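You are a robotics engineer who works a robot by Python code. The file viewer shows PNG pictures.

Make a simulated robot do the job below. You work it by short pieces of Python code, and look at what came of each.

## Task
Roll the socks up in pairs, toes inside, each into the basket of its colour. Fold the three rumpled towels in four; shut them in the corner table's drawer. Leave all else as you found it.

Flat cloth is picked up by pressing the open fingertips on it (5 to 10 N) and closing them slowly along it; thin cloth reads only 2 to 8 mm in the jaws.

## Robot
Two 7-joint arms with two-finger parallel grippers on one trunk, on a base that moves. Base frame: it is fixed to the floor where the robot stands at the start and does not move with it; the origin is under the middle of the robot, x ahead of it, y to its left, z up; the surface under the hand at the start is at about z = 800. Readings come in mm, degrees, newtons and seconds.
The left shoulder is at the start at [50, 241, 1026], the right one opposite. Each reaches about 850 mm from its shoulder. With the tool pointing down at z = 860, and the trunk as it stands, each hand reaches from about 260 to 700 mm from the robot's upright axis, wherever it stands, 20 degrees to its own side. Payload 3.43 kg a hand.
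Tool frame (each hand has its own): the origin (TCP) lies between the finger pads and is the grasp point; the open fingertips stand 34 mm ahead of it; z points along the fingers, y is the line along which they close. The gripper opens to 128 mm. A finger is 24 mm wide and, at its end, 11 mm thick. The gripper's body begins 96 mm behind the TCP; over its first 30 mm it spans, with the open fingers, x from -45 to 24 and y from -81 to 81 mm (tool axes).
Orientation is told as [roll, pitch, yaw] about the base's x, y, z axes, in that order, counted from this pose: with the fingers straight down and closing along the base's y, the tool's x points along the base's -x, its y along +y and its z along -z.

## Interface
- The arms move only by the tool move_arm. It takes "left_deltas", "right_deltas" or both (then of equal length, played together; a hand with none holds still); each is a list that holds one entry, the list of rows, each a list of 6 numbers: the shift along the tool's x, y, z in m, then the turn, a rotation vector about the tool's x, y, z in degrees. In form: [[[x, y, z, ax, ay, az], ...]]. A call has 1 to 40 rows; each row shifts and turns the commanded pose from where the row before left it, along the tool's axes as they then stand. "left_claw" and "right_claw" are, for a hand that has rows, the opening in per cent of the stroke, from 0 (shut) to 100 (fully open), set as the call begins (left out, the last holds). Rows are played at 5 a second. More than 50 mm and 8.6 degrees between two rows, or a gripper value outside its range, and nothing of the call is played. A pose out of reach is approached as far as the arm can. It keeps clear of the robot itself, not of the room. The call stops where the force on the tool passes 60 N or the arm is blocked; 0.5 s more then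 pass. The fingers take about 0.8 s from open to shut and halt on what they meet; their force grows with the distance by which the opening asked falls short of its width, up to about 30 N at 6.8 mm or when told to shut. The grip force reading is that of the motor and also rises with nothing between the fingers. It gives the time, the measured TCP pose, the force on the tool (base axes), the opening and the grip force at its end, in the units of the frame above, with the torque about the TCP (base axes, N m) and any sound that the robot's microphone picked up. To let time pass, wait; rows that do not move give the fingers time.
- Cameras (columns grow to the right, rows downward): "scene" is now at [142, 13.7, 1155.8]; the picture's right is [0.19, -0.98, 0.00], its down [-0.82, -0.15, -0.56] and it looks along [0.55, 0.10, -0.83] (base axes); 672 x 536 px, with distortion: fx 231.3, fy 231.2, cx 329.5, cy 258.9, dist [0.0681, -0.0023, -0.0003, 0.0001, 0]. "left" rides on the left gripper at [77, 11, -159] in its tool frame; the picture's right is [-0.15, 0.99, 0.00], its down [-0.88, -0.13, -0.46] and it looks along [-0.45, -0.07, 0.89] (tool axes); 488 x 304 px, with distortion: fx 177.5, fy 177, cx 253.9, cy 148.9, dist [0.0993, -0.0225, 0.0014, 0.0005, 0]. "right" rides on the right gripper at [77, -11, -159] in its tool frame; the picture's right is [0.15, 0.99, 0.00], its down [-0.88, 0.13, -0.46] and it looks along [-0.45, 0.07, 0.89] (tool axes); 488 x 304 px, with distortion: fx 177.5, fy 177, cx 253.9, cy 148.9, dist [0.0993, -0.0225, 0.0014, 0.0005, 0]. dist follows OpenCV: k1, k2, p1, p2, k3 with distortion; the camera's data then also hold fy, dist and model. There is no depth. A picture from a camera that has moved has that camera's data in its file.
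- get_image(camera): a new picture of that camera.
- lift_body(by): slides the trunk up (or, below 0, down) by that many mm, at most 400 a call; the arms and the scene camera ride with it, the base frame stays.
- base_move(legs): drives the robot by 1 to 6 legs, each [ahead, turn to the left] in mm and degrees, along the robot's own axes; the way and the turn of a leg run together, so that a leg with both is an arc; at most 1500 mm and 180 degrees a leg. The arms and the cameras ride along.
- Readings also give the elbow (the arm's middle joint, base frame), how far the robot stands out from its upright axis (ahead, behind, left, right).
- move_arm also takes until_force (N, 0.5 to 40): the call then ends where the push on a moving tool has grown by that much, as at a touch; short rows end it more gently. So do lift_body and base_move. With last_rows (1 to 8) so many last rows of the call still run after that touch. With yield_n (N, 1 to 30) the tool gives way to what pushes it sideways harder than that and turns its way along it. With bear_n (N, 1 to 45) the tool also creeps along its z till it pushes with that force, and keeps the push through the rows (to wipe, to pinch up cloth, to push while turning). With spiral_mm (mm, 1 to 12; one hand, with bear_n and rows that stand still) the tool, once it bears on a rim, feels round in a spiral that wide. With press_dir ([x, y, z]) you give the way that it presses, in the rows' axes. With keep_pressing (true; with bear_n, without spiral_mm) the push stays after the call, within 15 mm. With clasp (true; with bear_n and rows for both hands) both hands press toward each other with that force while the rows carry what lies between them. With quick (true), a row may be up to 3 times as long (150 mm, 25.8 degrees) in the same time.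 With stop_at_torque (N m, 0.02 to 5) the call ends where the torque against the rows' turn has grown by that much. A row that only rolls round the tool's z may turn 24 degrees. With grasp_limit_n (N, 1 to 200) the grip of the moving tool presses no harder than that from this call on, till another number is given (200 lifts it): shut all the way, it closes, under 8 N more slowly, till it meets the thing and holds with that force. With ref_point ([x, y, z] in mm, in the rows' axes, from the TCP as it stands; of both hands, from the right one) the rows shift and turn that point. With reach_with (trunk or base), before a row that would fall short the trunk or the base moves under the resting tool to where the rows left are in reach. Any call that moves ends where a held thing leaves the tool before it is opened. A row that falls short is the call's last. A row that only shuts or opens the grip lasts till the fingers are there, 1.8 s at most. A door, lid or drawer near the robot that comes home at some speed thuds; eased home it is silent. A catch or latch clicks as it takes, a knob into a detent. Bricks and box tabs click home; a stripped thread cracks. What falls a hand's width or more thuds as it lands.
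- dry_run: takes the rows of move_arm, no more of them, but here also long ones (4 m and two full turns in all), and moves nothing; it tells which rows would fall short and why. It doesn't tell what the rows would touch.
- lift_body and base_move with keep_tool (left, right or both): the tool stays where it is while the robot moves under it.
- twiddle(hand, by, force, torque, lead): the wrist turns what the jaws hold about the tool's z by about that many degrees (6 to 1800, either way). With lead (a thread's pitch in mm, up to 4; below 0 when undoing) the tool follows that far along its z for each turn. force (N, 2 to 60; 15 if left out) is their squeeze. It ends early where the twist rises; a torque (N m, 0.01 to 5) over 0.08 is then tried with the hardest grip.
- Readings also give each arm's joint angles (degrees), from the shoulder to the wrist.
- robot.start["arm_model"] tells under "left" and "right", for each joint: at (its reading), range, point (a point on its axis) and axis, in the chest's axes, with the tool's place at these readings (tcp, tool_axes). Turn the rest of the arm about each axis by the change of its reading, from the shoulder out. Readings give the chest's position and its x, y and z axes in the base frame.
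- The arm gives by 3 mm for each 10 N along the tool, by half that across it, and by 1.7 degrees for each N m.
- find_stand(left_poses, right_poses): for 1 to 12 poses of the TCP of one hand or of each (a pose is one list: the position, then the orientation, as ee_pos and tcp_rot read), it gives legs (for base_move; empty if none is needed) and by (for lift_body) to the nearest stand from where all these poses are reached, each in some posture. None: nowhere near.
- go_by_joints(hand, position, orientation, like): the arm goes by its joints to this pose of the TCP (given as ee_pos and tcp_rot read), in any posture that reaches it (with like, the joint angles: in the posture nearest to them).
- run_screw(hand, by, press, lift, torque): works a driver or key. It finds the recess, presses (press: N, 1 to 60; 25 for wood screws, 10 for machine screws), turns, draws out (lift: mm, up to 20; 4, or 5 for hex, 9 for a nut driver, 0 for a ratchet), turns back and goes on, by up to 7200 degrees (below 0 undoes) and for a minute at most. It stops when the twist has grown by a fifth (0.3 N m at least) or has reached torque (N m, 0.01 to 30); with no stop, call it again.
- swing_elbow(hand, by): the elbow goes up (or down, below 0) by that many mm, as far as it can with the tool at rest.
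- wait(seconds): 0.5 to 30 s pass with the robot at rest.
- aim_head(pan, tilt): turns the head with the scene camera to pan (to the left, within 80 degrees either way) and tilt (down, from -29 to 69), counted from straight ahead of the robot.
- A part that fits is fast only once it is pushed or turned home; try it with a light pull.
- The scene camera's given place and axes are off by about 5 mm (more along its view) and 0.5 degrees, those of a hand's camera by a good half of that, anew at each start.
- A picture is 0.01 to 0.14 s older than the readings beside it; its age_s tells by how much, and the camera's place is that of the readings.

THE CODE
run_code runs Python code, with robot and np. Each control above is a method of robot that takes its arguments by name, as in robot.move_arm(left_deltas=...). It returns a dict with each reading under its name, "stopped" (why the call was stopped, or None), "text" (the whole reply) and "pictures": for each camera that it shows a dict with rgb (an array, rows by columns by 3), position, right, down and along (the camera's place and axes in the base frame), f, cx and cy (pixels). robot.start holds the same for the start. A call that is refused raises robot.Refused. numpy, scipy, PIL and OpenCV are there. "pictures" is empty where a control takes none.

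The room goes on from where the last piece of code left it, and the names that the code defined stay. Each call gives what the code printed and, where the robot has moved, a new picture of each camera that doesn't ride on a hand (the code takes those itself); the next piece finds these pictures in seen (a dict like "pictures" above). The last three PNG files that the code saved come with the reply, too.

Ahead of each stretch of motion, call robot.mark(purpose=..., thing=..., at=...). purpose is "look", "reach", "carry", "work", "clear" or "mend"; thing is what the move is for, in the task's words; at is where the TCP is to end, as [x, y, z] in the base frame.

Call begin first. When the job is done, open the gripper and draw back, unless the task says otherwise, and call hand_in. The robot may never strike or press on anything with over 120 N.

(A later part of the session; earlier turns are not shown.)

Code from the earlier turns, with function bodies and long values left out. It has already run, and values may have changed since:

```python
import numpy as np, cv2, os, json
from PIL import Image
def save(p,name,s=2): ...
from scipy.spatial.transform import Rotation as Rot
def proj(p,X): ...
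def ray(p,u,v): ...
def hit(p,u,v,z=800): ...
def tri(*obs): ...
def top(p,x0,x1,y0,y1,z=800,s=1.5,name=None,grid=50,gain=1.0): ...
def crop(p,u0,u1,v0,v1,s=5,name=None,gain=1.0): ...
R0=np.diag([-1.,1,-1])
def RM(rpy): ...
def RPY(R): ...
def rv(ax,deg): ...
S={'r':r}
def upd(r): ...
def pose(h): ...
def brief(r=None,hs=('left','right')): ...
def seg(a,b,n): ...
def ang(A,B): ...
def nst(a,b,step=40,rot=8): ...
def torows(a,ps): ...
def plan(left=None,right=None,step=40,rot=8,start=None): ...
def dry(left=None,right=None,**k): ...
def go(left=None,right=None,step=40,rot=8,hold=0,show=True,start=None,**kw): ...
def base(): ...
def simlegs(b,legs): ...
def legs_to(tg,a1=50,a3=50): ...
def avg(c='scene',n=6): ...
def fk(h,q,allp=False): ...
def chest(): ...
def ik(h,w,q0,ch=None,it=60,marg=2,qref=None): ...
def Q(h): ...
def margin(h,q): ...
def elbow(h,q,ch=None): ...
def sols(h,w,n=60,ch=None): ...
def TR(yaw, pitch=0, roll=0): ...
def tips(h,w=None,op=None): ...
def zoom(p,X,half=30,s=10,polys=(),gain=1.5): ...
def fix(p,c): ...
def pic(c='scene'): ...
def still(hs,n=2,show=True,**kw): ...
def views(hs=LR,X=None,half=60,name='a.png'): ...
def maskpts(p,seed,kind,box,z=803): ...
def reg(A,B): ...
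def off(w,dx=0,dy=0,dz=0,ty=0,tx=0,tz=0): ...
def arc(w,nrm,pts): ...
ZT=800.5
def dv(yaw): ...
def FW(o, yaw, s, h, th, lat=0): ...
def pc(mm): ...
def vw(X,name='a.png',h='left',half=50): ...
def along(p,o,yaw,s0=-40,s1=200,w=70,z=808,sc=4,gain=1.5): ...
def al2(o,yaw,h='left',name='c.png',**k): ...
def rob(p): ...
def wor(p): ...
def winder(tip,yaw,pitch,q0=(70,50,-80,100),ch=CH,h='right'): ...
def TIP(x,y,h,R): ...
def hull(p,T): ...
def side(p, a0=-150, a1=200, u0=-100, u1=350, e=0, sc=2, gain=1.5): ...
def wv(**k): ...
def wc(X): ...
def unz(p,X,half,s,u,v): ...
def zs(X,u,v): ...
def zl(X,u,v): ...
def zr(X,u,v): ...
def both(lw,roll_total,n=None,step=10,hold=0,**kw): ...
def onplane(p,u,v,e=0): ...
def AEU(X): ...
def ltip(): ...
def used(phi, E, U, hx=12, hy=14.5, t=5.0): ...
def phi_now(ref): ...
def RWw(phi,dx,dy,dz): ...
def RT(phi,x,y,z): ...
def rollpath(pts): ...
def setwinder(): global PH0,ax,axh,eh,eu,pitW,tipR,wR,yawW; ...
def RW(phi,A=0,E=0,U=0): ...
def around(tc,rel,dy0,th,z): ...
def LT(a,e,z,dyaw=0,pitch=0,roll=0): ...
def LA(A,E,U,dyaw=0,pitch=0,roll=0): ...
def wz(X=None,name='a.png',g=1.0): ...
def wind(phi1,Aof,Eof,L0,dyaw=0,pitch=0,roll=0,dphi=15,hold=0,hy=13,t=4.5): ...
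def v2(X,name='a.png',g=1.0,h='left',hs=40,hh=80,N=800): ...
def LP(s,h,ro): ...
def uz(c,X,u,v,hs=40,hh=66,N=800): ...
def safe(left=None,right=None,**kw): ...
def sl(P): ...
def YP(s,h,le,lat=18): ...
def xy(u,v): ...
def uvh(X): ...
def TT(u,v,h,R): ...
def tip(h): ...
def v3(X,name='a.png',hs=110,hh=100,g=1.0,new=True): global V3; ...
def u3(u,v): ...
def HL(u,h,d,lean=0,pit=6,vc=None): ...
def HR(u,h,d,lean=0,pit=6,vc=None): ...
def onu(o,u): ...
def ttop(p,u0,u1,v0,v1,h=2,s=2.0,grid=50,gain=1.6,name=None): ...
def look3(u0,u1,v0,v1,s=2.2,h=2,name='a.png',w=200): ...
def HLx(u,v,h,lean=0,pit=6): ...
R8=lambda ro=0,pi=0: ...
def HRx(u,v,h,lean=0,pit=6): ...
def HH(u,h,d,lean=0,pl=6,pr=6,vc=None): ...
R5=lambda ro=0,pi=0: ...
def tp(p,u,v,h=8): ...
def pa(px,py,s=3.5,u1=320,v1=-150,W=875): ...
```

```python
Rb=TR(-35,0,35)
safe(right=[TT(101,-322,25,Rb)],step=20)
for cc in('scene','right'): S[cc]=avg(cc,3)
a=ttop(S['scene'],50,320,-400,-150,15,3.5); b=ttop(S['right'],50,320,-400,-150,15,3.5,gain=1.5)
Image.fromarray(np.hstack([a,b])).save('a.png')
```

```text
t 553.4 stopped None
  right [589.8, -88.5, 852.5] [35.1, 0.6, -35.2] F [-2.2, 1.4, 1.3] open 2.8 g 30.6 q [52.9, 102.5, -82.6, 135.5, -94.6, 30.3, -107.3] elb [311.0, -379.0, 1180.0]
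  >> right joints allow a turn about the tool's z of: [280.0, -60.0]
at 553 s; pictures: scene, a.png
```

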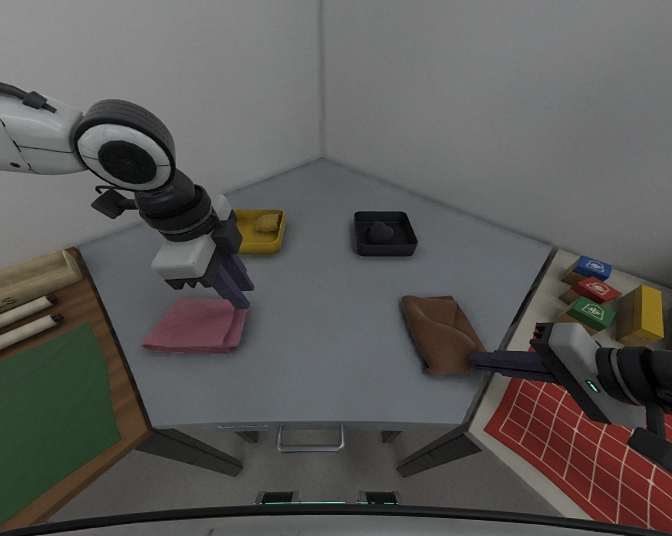

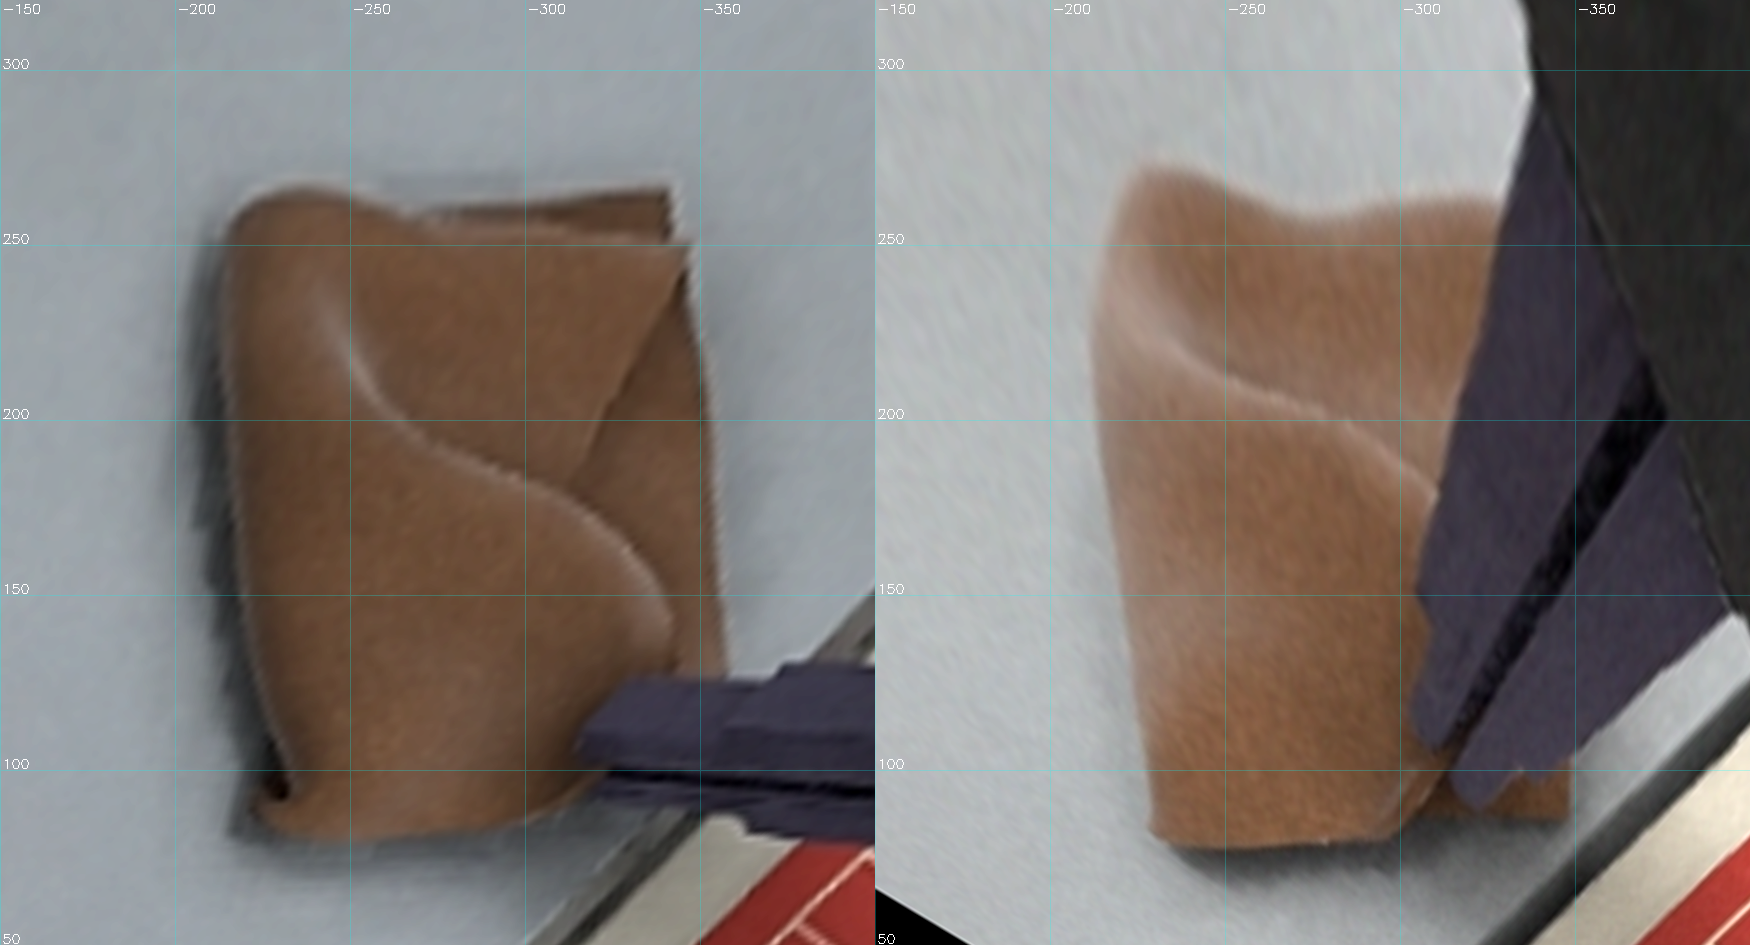

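```python
safe(right=[TT(92,-329,23,Rb)],step=10)
robot.mark(purpose='clear',thing='brown towel',at=list(TT(85,-375,110,TR(-25,0,20))[0].round()))
still(['right'],2,right_claw=pc(24),grasp_limit_n=200)
safe(right=[TT(72,-355,30,TR(-30,0,33)),TT(85,-385,100,TR(-25,0,20))],step=[15,35])
for cc in('scene','right'): S[cc]=avg(cc,3)
a=ttop(S['scene'],50,320,-400,-150,15,3.5); b=ttop(S['right'],50,320,-400,-150,15,3.5,gain=1.5)
Image.fromarray(np.hstack([a,b])).save('a.png')
```

```text
t 554.3 stopped None
  right [581.7, -96.1, 852.0] [35.0, -0.1, -35.2] F [-1.4, 2.4, 0.9] open 2.8 g 29.9 q [52.3, 104.9, -83.5, 136.5, -94.3, 28.7, -109.3] elb [301.0, -378.0, 1187.0]
  >> right joints allow a turn about the tool's z of: [280.0, -60.0]
t 555.5 stopped None
  right [581.5, -96.0, 852.1] [35.0, -0.1, -35.2] F [-1.3, 2.4, 0.7] open 23.6 g 0.1 q [52.3, 104.9, -83.5, 136.5, -94.3, 28.7, -109.3] elb [301.0, -378.0, 1187.0]
  >> right joints allow a turn about the tool's z of: [280.0, -60.0]
t 557.3 stopped None
  right [589.1, -147.7, 932.8] [19.8, -0.1, -25.0] F [-1.4, 1.4, -0.3] open 23.6 g 0.0 q [57.6, 104.6, -61.0, 130.2, -75.4, 65.9, -122.1] elb [301.0, -378.0, 1190.0]
  >> right joints allow a turn about the tool's z of: [350.0, -50.0]
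at 557 s; pictures: scene, a.png
```

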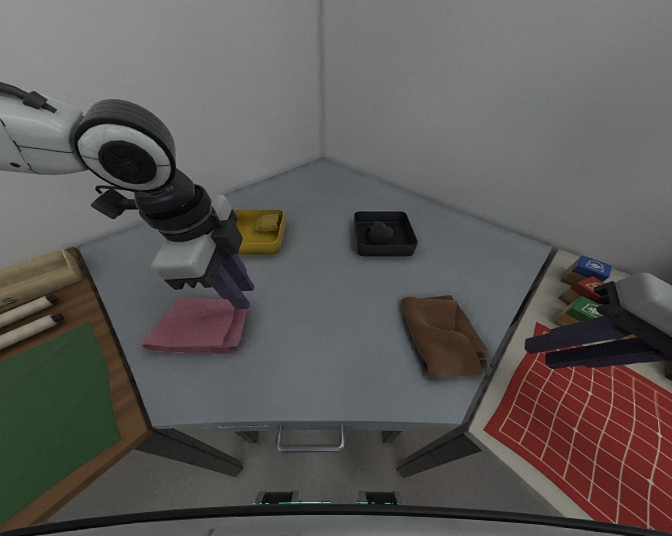

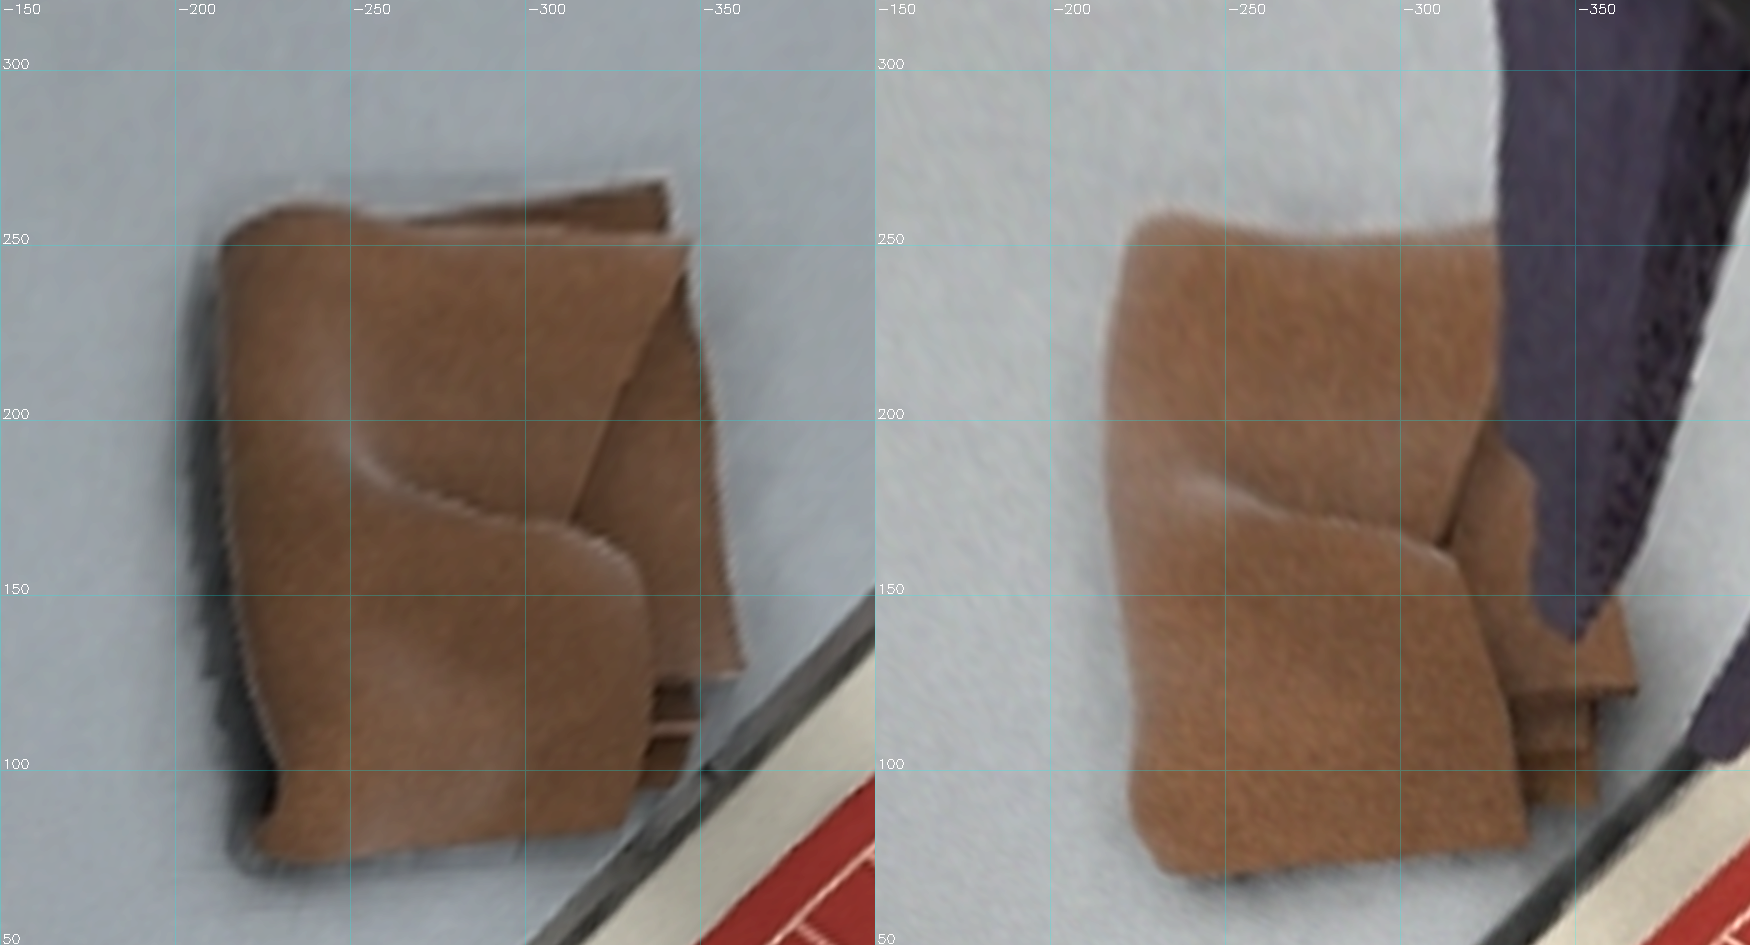

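```python
import linecache
ks=[k for k in linecache.cache if not k.startswith('/')]
print(len(ks),ks[-5:])
src={k:''.join(linecache.cache[k][2]) for k in ks if len(linecache.cache[k])>2}
idx=[i for i,k in enumerate(src) if 'pink towel' in src[k]]
print(idx)
L=list(src.values())
out=''
for i in range(idx[0],idx[-1]+2):
    out+=f'#--- {i}\n'+L[i]+'\n'
print(len(out)); print(out[:7000])
```

```text
193 ['code188', 'code189', 'code190', 'code191', 'code192']
[124, 127, 129, 132, 135, 138, 140, 141, 142, 146, 192]
Traceback (most recent call last):
  File "code192", line 10, in <module>
    out+=f'#--- {i}\n'+L[i]+'\n'
                       ~^^^
IndexError: list index out of range
at 557 s; pictures: none, as the robot has not moved
```

```python
out=''
for i in range(124,148):
    out+=f'#--- {i}\n'+L[i]+'\n'
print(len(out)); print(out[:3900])
```

```text
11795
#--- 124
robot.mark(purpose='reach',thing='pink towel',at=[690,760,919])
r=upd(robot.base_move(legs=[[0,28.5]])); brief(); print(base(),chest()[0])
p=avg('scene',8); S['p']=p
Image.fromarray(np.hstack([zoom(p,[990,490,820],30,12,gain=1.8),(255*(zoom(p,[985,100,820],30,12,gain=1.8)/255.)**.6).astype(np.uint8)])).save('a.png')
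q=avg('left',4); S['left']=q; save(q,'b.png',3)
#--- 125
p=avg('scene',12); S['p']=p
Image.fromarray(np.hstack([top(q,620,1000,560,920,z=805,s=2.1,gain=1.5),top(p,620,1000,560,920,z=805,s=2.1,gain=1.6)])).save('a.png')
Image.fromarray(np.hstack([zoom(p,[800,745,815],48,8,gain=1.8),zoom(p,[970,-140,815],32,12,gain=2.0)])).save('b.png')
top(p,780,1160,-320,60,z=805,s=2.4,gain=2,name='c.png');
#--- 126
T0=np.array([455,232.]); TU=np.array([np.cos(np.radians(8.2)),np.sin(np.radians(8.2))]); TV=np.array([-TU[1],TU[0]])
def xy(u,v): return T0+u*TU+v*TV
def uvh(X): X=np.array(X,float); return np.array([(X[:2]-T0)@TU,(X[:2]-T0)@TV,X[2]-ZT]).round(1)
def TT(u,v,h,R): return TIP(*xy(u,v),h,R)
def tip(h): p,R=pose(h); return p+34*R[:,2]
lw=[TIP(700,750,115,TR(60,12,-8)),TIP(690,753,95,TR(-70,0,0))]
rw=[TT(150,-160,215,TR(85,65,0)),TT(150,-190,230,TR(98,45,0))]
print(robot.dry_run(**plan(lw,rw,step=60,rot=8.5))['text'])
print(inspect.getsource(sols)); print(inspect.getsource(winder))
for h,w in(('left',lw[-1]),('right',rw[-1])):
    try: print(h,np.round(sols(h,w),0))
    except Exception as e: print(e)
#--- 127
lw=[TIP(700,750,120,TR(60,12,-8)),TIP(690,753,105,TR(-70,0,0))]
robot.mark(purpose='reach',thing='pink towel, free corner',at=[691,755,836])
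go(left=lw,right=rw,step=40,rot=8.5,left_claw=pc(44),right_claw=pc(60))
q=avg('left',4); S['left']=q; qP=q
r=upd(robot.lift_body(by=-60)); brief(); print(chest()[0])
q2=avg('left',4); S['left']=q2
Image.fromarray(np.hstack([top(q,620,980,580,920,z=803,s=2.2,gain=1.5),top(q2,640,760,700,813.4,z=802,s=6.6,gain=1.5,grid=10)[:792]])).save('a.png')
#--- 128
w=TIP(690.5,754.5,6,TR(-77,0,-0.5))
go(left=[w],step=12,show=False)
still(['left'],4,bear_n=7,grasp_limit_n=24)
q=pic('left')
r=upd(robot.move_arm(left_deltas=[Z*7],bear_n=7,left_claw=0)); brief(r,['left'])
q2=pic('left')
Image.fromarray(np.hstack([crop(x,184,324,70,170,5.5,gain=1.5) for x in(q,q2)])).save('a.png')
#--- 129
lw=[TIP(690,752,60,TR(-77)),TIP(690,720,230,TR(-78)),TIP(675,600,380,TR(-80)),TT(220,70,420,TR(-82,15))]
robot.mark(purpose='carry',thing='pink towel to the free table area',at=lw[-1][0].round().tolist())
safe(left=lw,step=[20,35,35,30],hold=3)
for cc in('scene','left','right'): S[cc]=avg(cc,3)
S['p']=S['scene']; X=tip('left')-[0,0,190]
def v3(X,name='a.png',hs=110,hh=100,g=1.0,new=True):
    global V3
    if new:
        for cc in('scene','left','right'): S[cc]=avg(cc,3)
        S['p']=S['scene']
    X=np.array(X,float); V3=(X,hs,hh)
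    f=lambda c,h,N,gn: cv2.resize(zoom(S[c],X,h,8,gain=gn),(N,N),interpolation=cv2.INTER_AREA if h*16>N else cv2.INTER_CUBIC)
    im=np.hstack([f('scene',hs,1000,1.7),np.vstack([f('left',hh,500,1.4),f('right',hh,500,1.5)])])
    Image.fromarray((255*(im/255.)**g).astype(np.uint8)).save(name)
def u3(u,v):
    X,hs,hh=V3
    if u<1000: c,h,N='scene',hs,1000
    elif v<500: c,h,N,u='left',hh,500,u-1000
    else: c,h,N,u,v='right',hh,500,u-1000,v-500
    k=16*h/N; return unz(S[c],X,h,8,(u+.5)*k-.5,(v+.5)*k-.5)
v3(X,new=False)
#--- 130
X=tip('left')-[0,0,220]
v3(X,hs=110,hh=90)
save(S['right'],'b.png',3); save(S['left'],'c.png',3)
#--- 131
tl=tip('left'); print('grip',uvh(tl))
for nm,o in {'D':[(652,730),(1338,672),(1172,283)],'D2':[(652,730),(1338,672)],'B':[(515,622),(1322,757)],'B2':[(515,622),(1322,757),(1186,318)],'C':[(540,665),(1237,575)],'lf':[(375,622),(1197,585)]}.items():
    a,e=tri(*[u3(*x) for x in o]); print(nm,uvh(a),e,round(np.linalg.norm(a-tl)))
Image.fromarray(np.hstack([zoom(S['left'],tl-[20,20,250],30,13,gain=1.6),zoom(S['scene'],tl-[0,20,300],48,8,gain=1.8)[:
at 557 s; pictures: none, as the robot has not moved
```

```python
print(out[11700:15600])
```

```text
save(S['right'],'b.png',3)
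print(uvh([860,-122,800]),uvh([895,-215,800]),uvh([1080,-165,800]))
at 557 s; pictures: none, as the robot has not moved
```

```python
out=''
for i in range(148,176):
    out+=f'#--- {i}\n'+'\n'.join(l for l in L[i].split('\n') if not l.startswith('Image'))+'\n'
print(len(out)); print(out[:3900])
```

```text
9702
#--- 148
q=avg('right',16); im=zoom(q,[995,95,820],50,10,gain=2.2); Image.fromarray((255*(im/255.)**.7).astype(np.uint8)).save('a.png'); print(q['position'])
#--- 149
rw=[TT(290,-330,110,TR(100,0,-6)),TIP(885,-150,105,TR(108,0,-4))]
lw=[TT(180,130,140,TR(-30,25,15)),TT(170,150,200,TR(-75,50,0))]
robot.mark(purpose='reach',thing='brown towel, a corner',at=rw[-1][0].round().tolist())
safe(left=lw,right=rw,step=35,rot=8.5,right_claw=pc(46),left_claw=pc(56))
q=avg('right',6); S['right']=q; qB=q
save(q,'b.png',3); top(q,800,1140,-290,-30,z=805,s=3,gain=1.7,name='a.png',grid=25);
im=zoom(q,[995,95,820],50,10,gain=2.2); Image.fromarray((255*(im/255.)**.7).astype(np.uint8)).save('c.png')
#--- 150
e1=np.array([np.cos(np.radians(25)),np.sin(np.radians(25))]); e2=np.array([-e1[1],e1[0]])
cB=np.array([882,-200.]); c=cB+15*e1+16*e2
RBr=TR(115,0,4)
safe(right=[TIP(*c,45,TR(115,0,1))],step=20,show=False)
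q=avg('right',4); 
for z in(815,822,830): print(z,hit(qB,*proj(qB,[881,-199,805]),z).round(1))
S['right']=q; save(q,'b.png',3)
#--- 151
go(right=[TIP(*c,18,TR(115,0,-5))],step=10,show=False)
still(['right'],5,bear_n=6,grasp_limit_n=24)
print(uvh(tip('right')))
v3(tip('right'),hs=30,hh=55)
#--- 152
w=pose('right')
go(right=[off(w,dz=1.5)],hold=8,right_claw=0,grasp_limit_n=26)
v3(tip('right'),hs=30,hh=55,name='b.png')
robot.mark(purpose='carry',thing='brown towel to the free table area',at=TT(240,-150,430,TR(98,12))[0].round().tolist())
go(right=[off(w,dz=30),off(w,dz=75,dx=-8)],step=[12,20])
v3(tip('right')-[0,0,30],hs=45,hh=70)
#--- 153
rw=[TIP(850,-170,230,TR(112,0,-3)),TIP(780,-90,360,TR(105,6,0)),TT(245,-140,410,TR(98,12))]
safe(right=rw,step=[30,30,22],hold=3)
upd(robot.wait(seconds=2))
v3(tip('right')-[0,0,170],hs=115,hh=100)
#--- 154
tr_=tip('right'); print('grip',uvh(tr_))
for nm,o in {'B':[(637,552),(1243,622)],'F':[(612,632),(1322,690)],'F2':[(612,632),(1322,690),(1197,226)],'fold':[(665,380),(1362,792)]}.items():
    a,e=tri(*[u3(*x) for x in o]); print(nm,uvh(a),e,round(np.linalg.norm(a-tr_)))
#--- 155
rw=[TT(285,-125,410,TR(-37,6))]
Rl=TR(-47,72); dl=Rl[:,2]
Fp=np.r_[xy(290,-63),ZT+212+16]
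lw=[(Fp-80*dl-34*dl,Rl)]
robot.mark(purpose='reach',thing='brown towel, a single free corner',at=lw[0][0].round().tolist())
safe(left=lw,right=rw,step=15,rot=6.5,hold=2,left_claw=pc(50))
upd(robot.wait(seconds=1.5))
v3(Fp,hs=80,hh=80)
#--- 156
rw=[TT(255,-135,410,TR(170,4)),TT(262,-130,410,TR(240,0)),TT(270,-125,410,TR(313,0))]
Rl=TR(-57,72); dl=Rl[:,2]
Fp=np.r_[xy(286,-65),ZT+212+16]
l1=(Fp-85*dl-34*dl,Rl); l0=pose('left')
lw=[l0,seg(l0,l1,2)[0],l1]
safe(left=lw,right=rw,step=15,rot=8,hold=2,left_claw=pc(50))
upd(robot.wait(seconds=1.5))
v3(Fp,hs=80,hh=80)
#--- 157
tr_=tip('right'); print('grip',uvh(tr_))
for nm,o in {'B':[(480,700),(1181,652)],'B3':[(480,700),(1181,652),(1100,230)],'F':[(1207,703),(1167,152)],'F2':[(1238,770),(1255,155)],'fold':[(548,103),(1318,845),(1330,447)]}.items():
    a,e=tri(*[u3(*x) for x in o]); print(nm,uvh(a),e,round(np.linalg.norm(a-tr_)))
#--- 158
Bx=np.r_[xy(215,-56),ZT+210]
Rl=TR(-62,74); dl=Rl[:,2]
tg=Bx+27*dl-15*Rl[:,0]-3*Rl[:,1]
robot.mark(purpose='reach',thing='brown towel, a single free corner',at=(tg-34*dl).round().tolist())
safe(left=[(tg-(34+50)*dl,Rl)],step=18,left_claw=pc(36),hold=1)
v3(Bx,hs=50,hh=50)
#--- 159
w=pose('left')
go(left=[off(w,tz=49,ty=-3)],step=14,left_claw=pc(32),show=False,hold=1)
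q=pic('right')
still(['left'],3,left_claw=0,grasp_limit_n=200)
v3(Bx,hs=50,hh=50); Image.fromarray(zoom(q,Bx,50,7)).save('b.png')
#--- 160
lw=[TT(228,-20,270,TR(-70,52)),TT(235,55,350,TR(-78,28)),TT(240,70,400,TR(-82,14))]
robot.mark(purpose='mend',thing='brown towel: change from the doubled grip to one corner',at=lw[-1][0].round().tolist())
r0=pose('right')
ok=safe(left=lw,right=[r0,TT(262,-125,400,TR(-52,-3)),TT(250,-115,370,TR(-62,-8))],step=22,rot=7)
if ok:
    still(['right'],2,right_claw=pc(56),grasp_li
at 557 s; pictures: none, as the robot has not moved
```

```python
def pa(px,py,s=3.5,u1=320,v1=-150,W=875,h=15):
    c='scene' if px<W else 'right'; px=px%W
    return tp(S[c],u1-py/s,v1-px/s,h)
for nm,a,b in [('c4',(621,825),(1529,843)),('c3',(746,668),(1638,692)),('c1',(680,785),(1595,806)),('foldN',(258,850),(1170,872))]:
    X,e=tri(pa(*a),pa(*b)); print(nm,uvh(X),e)
print(uvh(S['right']['position']))
im=np.hstack([zoom(avg('right',10),[*xy(100,-340),ZT+10],36,11,gain=1.6),zoom(avg('scene',10),[*xy(100,-340),ZT+10],18,22,gain=1.9)]); Image.fromarray(im).save('a.png')
RL=TR(-36.8,0,0)
dry(left=[TT(100,-200,110,TR(-60,8,0)),TT(85,-328,45,RL),TT(85,-328,8,RL)],right=[TT(170,-420,130,TR(-120,0,0)),TT(215,-440,130,TR(-216.8,0,0))],step=80,rot=12)
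```

```text
c4 [  85.9 -333.7    3.8] [2.3, 2.3]
c3 [ 129.4 -367.     7.7] [2.8, 2.8]
c1 [  98.5 -352.8    0.6] [2.5, 2.5]
foldN [  77.4 -227.2    5.1] [3.0, 3.0]
[ -21.5 -407.   278. ]
left hand would fall short: row 12, 13, 14, 15, 16, 17, 18, 19 (row 12: the arm would meet the robot's body; short by 10.0 mm and 2.0 degrees; no clear posture reaches the last pose from here; with reach_with the robot looks for a place from which the rows are in reach)
at 557 s; pictures: scene, a.png
```

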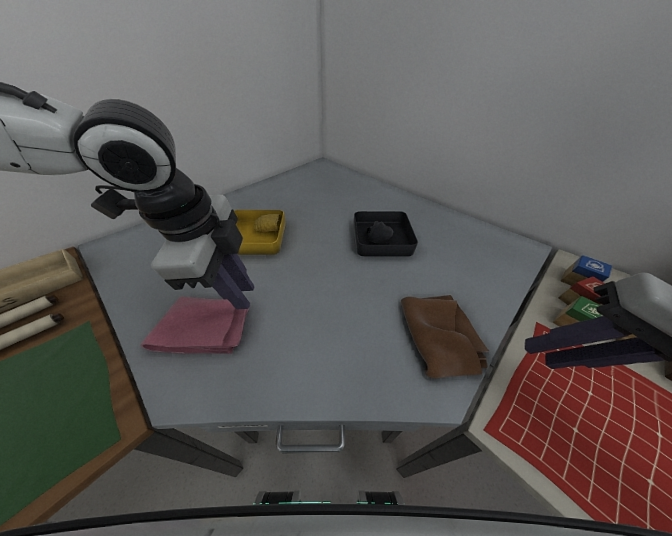

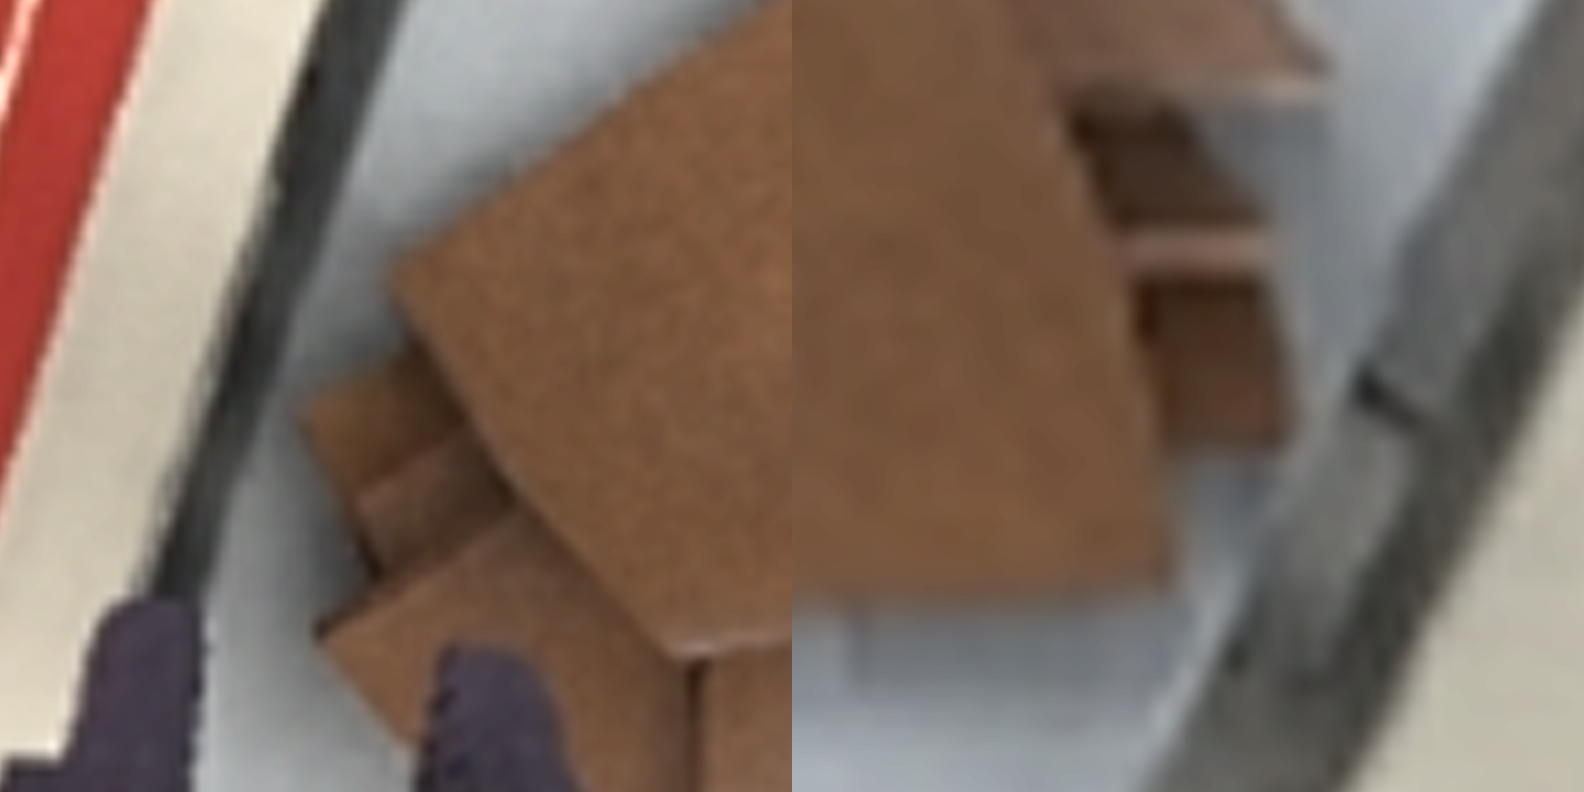

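```python
def rpy(R):
    return Rot.from_matrix(R@R0.T).as_euler('xyz',degrees=True)
def PL(w): return [float(x) for x in np.r_[w[0],rpy(w[1])].round(1)]
print(PL(pose('right')),S['r']['right_tcp_rot'])
print(robot.find_stand(left_poses=[PL(TT(88,-326,8,RL))],right_poses=[PL(TT(135,-360,8,TR(-216.8))),PL(HRx(300,-370,200))])['text'])
a=ttop(S['scene'],-50,250,-560,-260,0,3); b=ttop(S['right'],-50,250,-560,-260,0,3,gain=1.5)
Image.fromarray(np.hstack([a,b])).save('a.png')
```

```text
[589.1, -147.7, 932.8, 19.8, -0.1, -25.0] [19.8, -0.1, -25.0]
legs: [[0.0, -90.0], [75.0, 0.0], [0.0, 75.0]]
by: 0.0
at 557 s; pictures: scene, a.png
```

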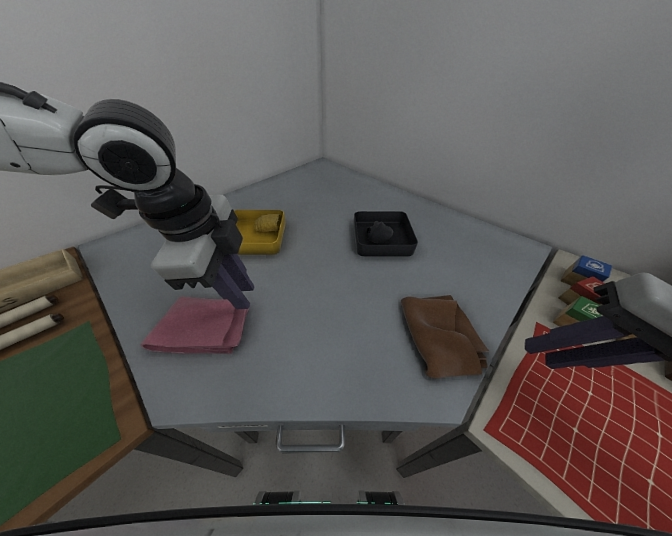

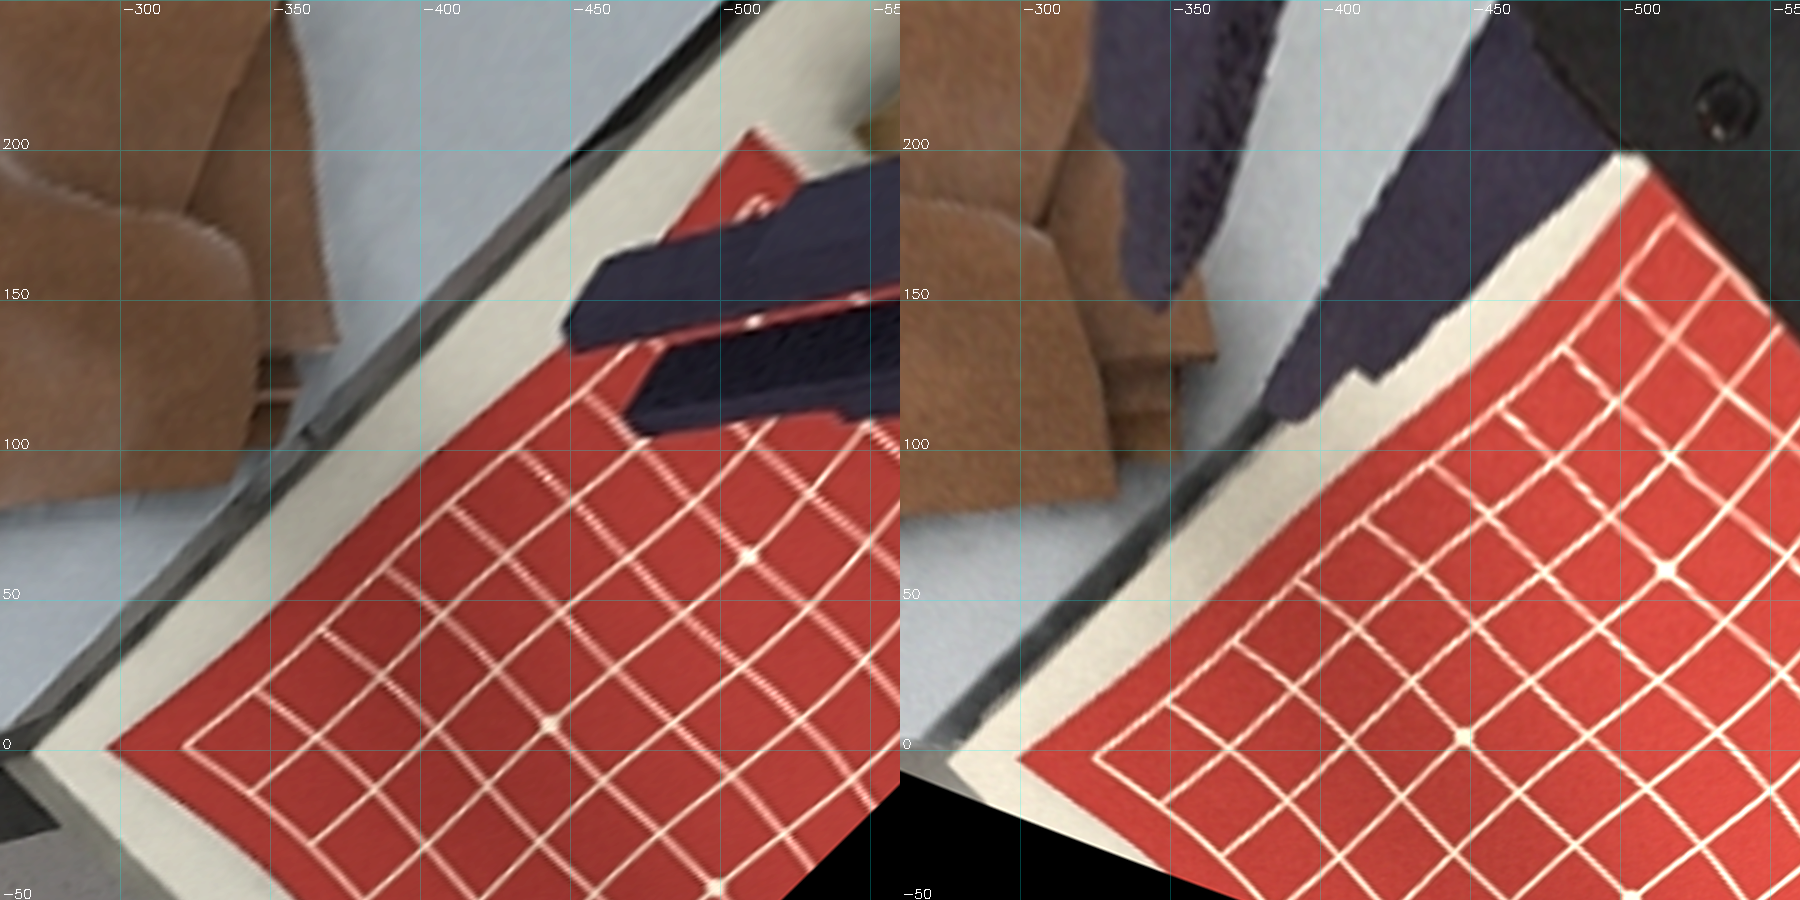

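```python
RL=TR(-36.8,0,0)
robot.mark(purpose='mend',thing='brown towel: take its top corner to fold it anew',at=list(TT(87,-329,8,RL)[0].round()))
safe(right=[TT(86,-338,55,TR(-34,0,4)),TT(87,-329,30,RL)],step=[25,14],right_claw=pc(32),grasp_limit_n=24)
v2([*xy(90,-330),ZT+15],h='right',hs=30,hh=55)
```

```text
t 558.8 stopped None
  right [587.6, -81.0, 863.9] [0.3, 0.0, -36.5] F [0.2, 0.7, 0.2] open 31.6 g 0.0 q [53.3, 72.3, -60.5, 131.3, -101.7, 92.3, -79.3] elb [439.0, -343.0, 1090.0]
  >> right joints allow a turn about the tool's z of: [250.0, -90.0]
at 559 s; pictures: scene, a.png
```

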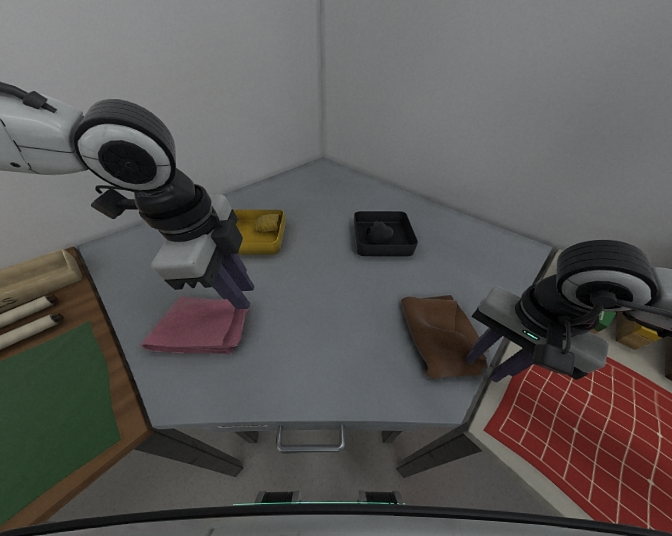

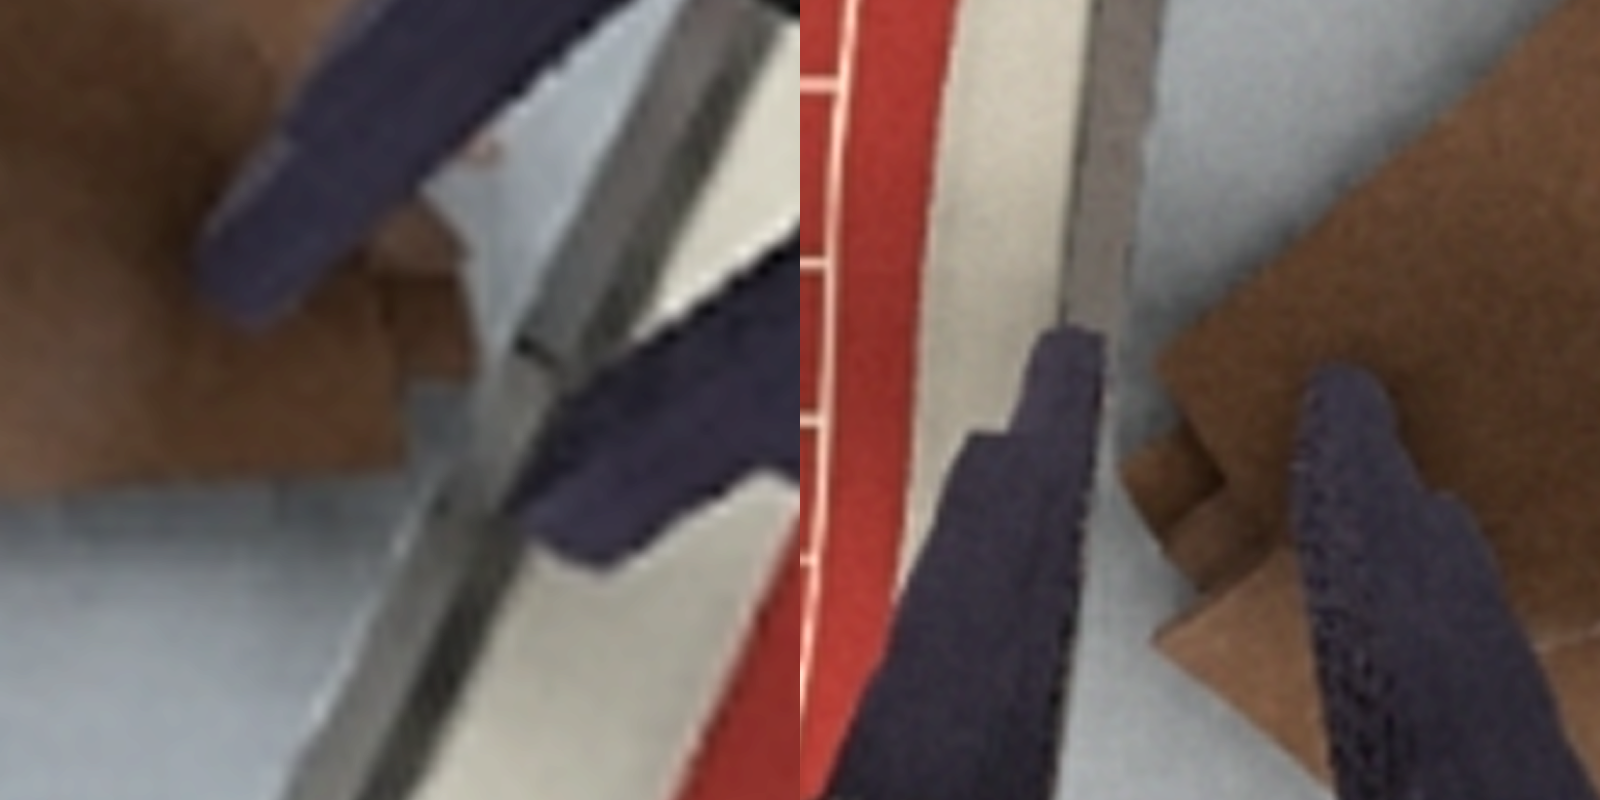

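```python
def u2(px,py,X,hh,h='right',N=800):
    s=N//2//hh; k=2*hh*s/N
    return unz(S[h],np.array(X,float),hh,s,(px-N+.5)*k-.5,(py+.5)*k-.5)
X0=[*xy(90,-330),ZT+15]
w=pose('right')
for nm,o,h in [('c4',(1157,362),10),('c1',(1118,462),3),('c2',(1168,548),8),('c3',(1153,640),16)]:
    p,a,b=u2(*o,X0,55); X=hit(p,a,b,ZT+h); print(nm,uvh(X),(w[1].T@(X-w[0])).round(1))
p,a,b=u2(1157,362,X0,55); C4=hit(p,a,b,ZT+10)
c=C4+9*RL[:,1]-1*RL[:,0]
go(right=[TIP(c[0],c[1],9,RL)],step=11,hold=1)
v2([*xy(90,-330),ZT+10],h='right',hs=30,hh=55)
```

```text
c4 [  80.8 -333.2   10. ] [ 0.9 -7.6 53.4]
c1 [  94.  -352.6    3. ] [-22.  -12.1  60.3]
c2 [ 112.  -354.3    8. ] [-36.   -0.7  55.4]
c3 [ 122.6 -365.7   16. ] [-51.6  -1.2  47.4]
t 559.6 stopped None
  right [588.9, -79.9, 846.0] [0.4, -0.1, -37.0] F [-0.6, -0.1, 6.7] open 31.6 g 0.0 q [51.2, 71.8, -61.9, 130.3, -104.7, 90.0, -79.1] elb [439.0, -342.0, 1085.0]
  >> right joints allow a turn about the tool's z of: [250.0, -90.0]
at 560 s; pictures: scene, a.png
```

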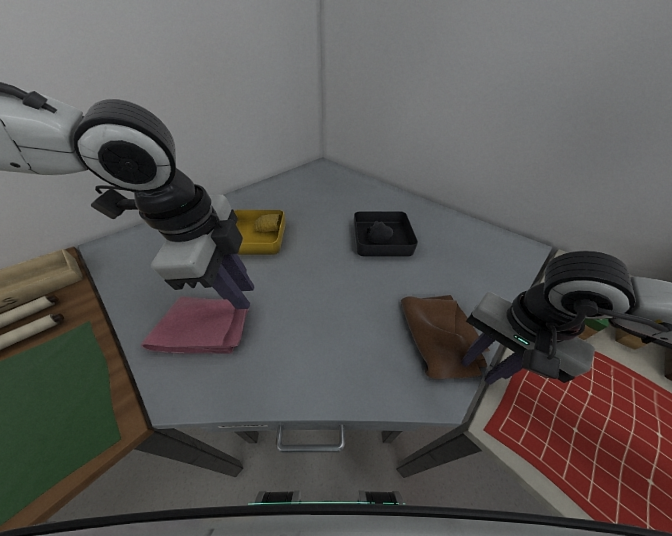

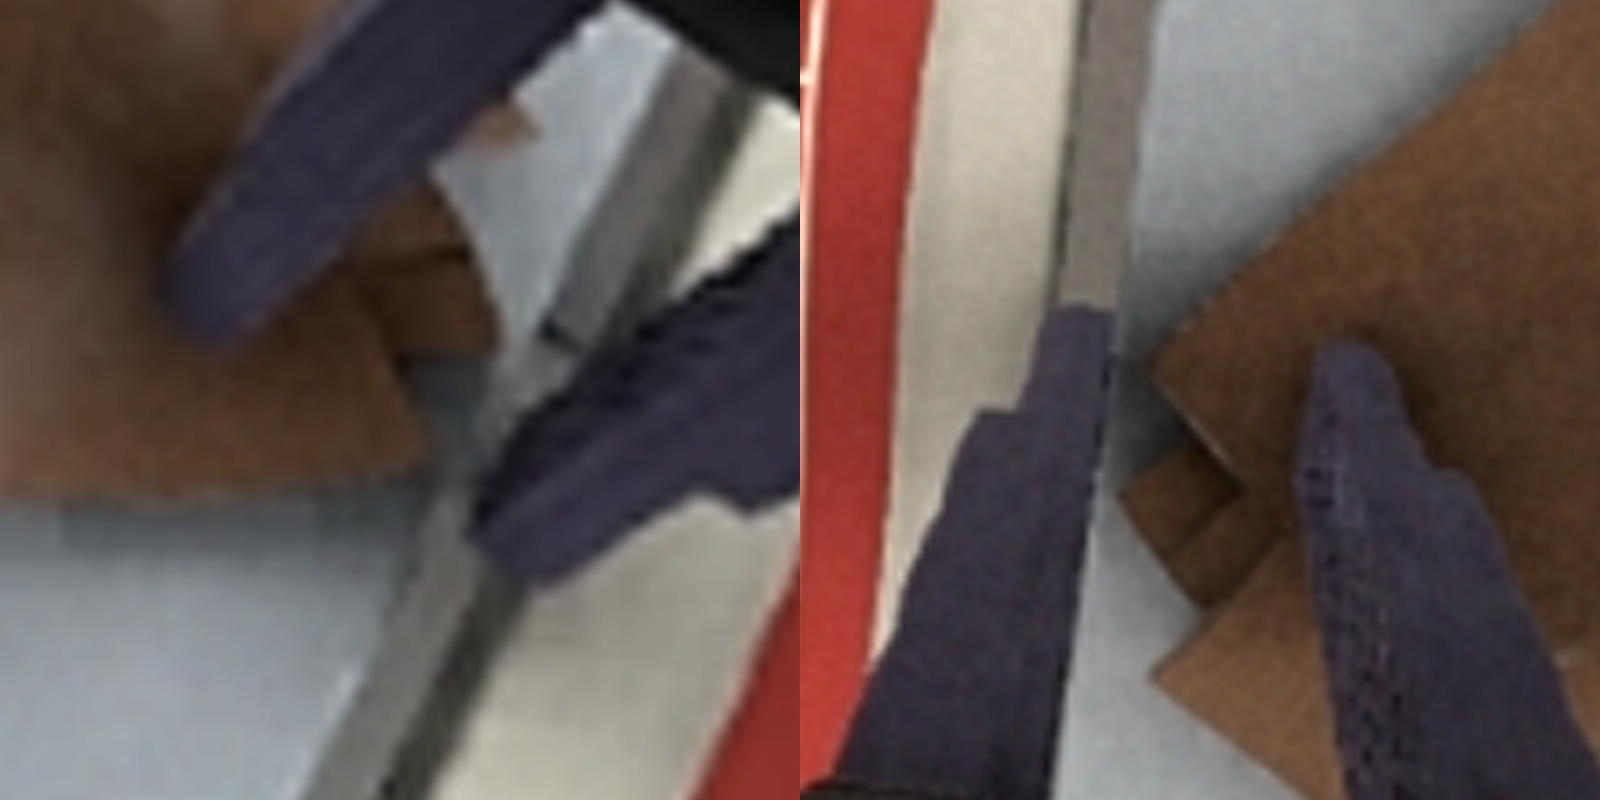

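```python
t0=tip('right'); R1=TR(-36.8,0,5)
go(right=[TIP(t0[0],t0[1],9.3,R1)],rot=3,show=False)
c2=t0+7*RL[:,1]
go(right=[TIP(c2[0],c2[1],10,R1)],step=1.5,right_claw=0,hold=4)
v2([*xy(90,-330),ZT+10],h='right',hs=30,hh=55)
```

```text
t 562.0 stopped None
  right [592.2, -75.7, 844.6] [4.9, -0.1, -36.6] F [-0.2, 1.6, 6.3] open 2.8 g 29.8 q [49.3, 74.8, -61.2, 131.7, -105.4, 83.7, -80.6] elb [426.0, -350.0, 1092.0]
  >> right joints allow a turn about the tool's z of: [250.0, -90.0]
at 562 s; pictures: scene, a.png
```

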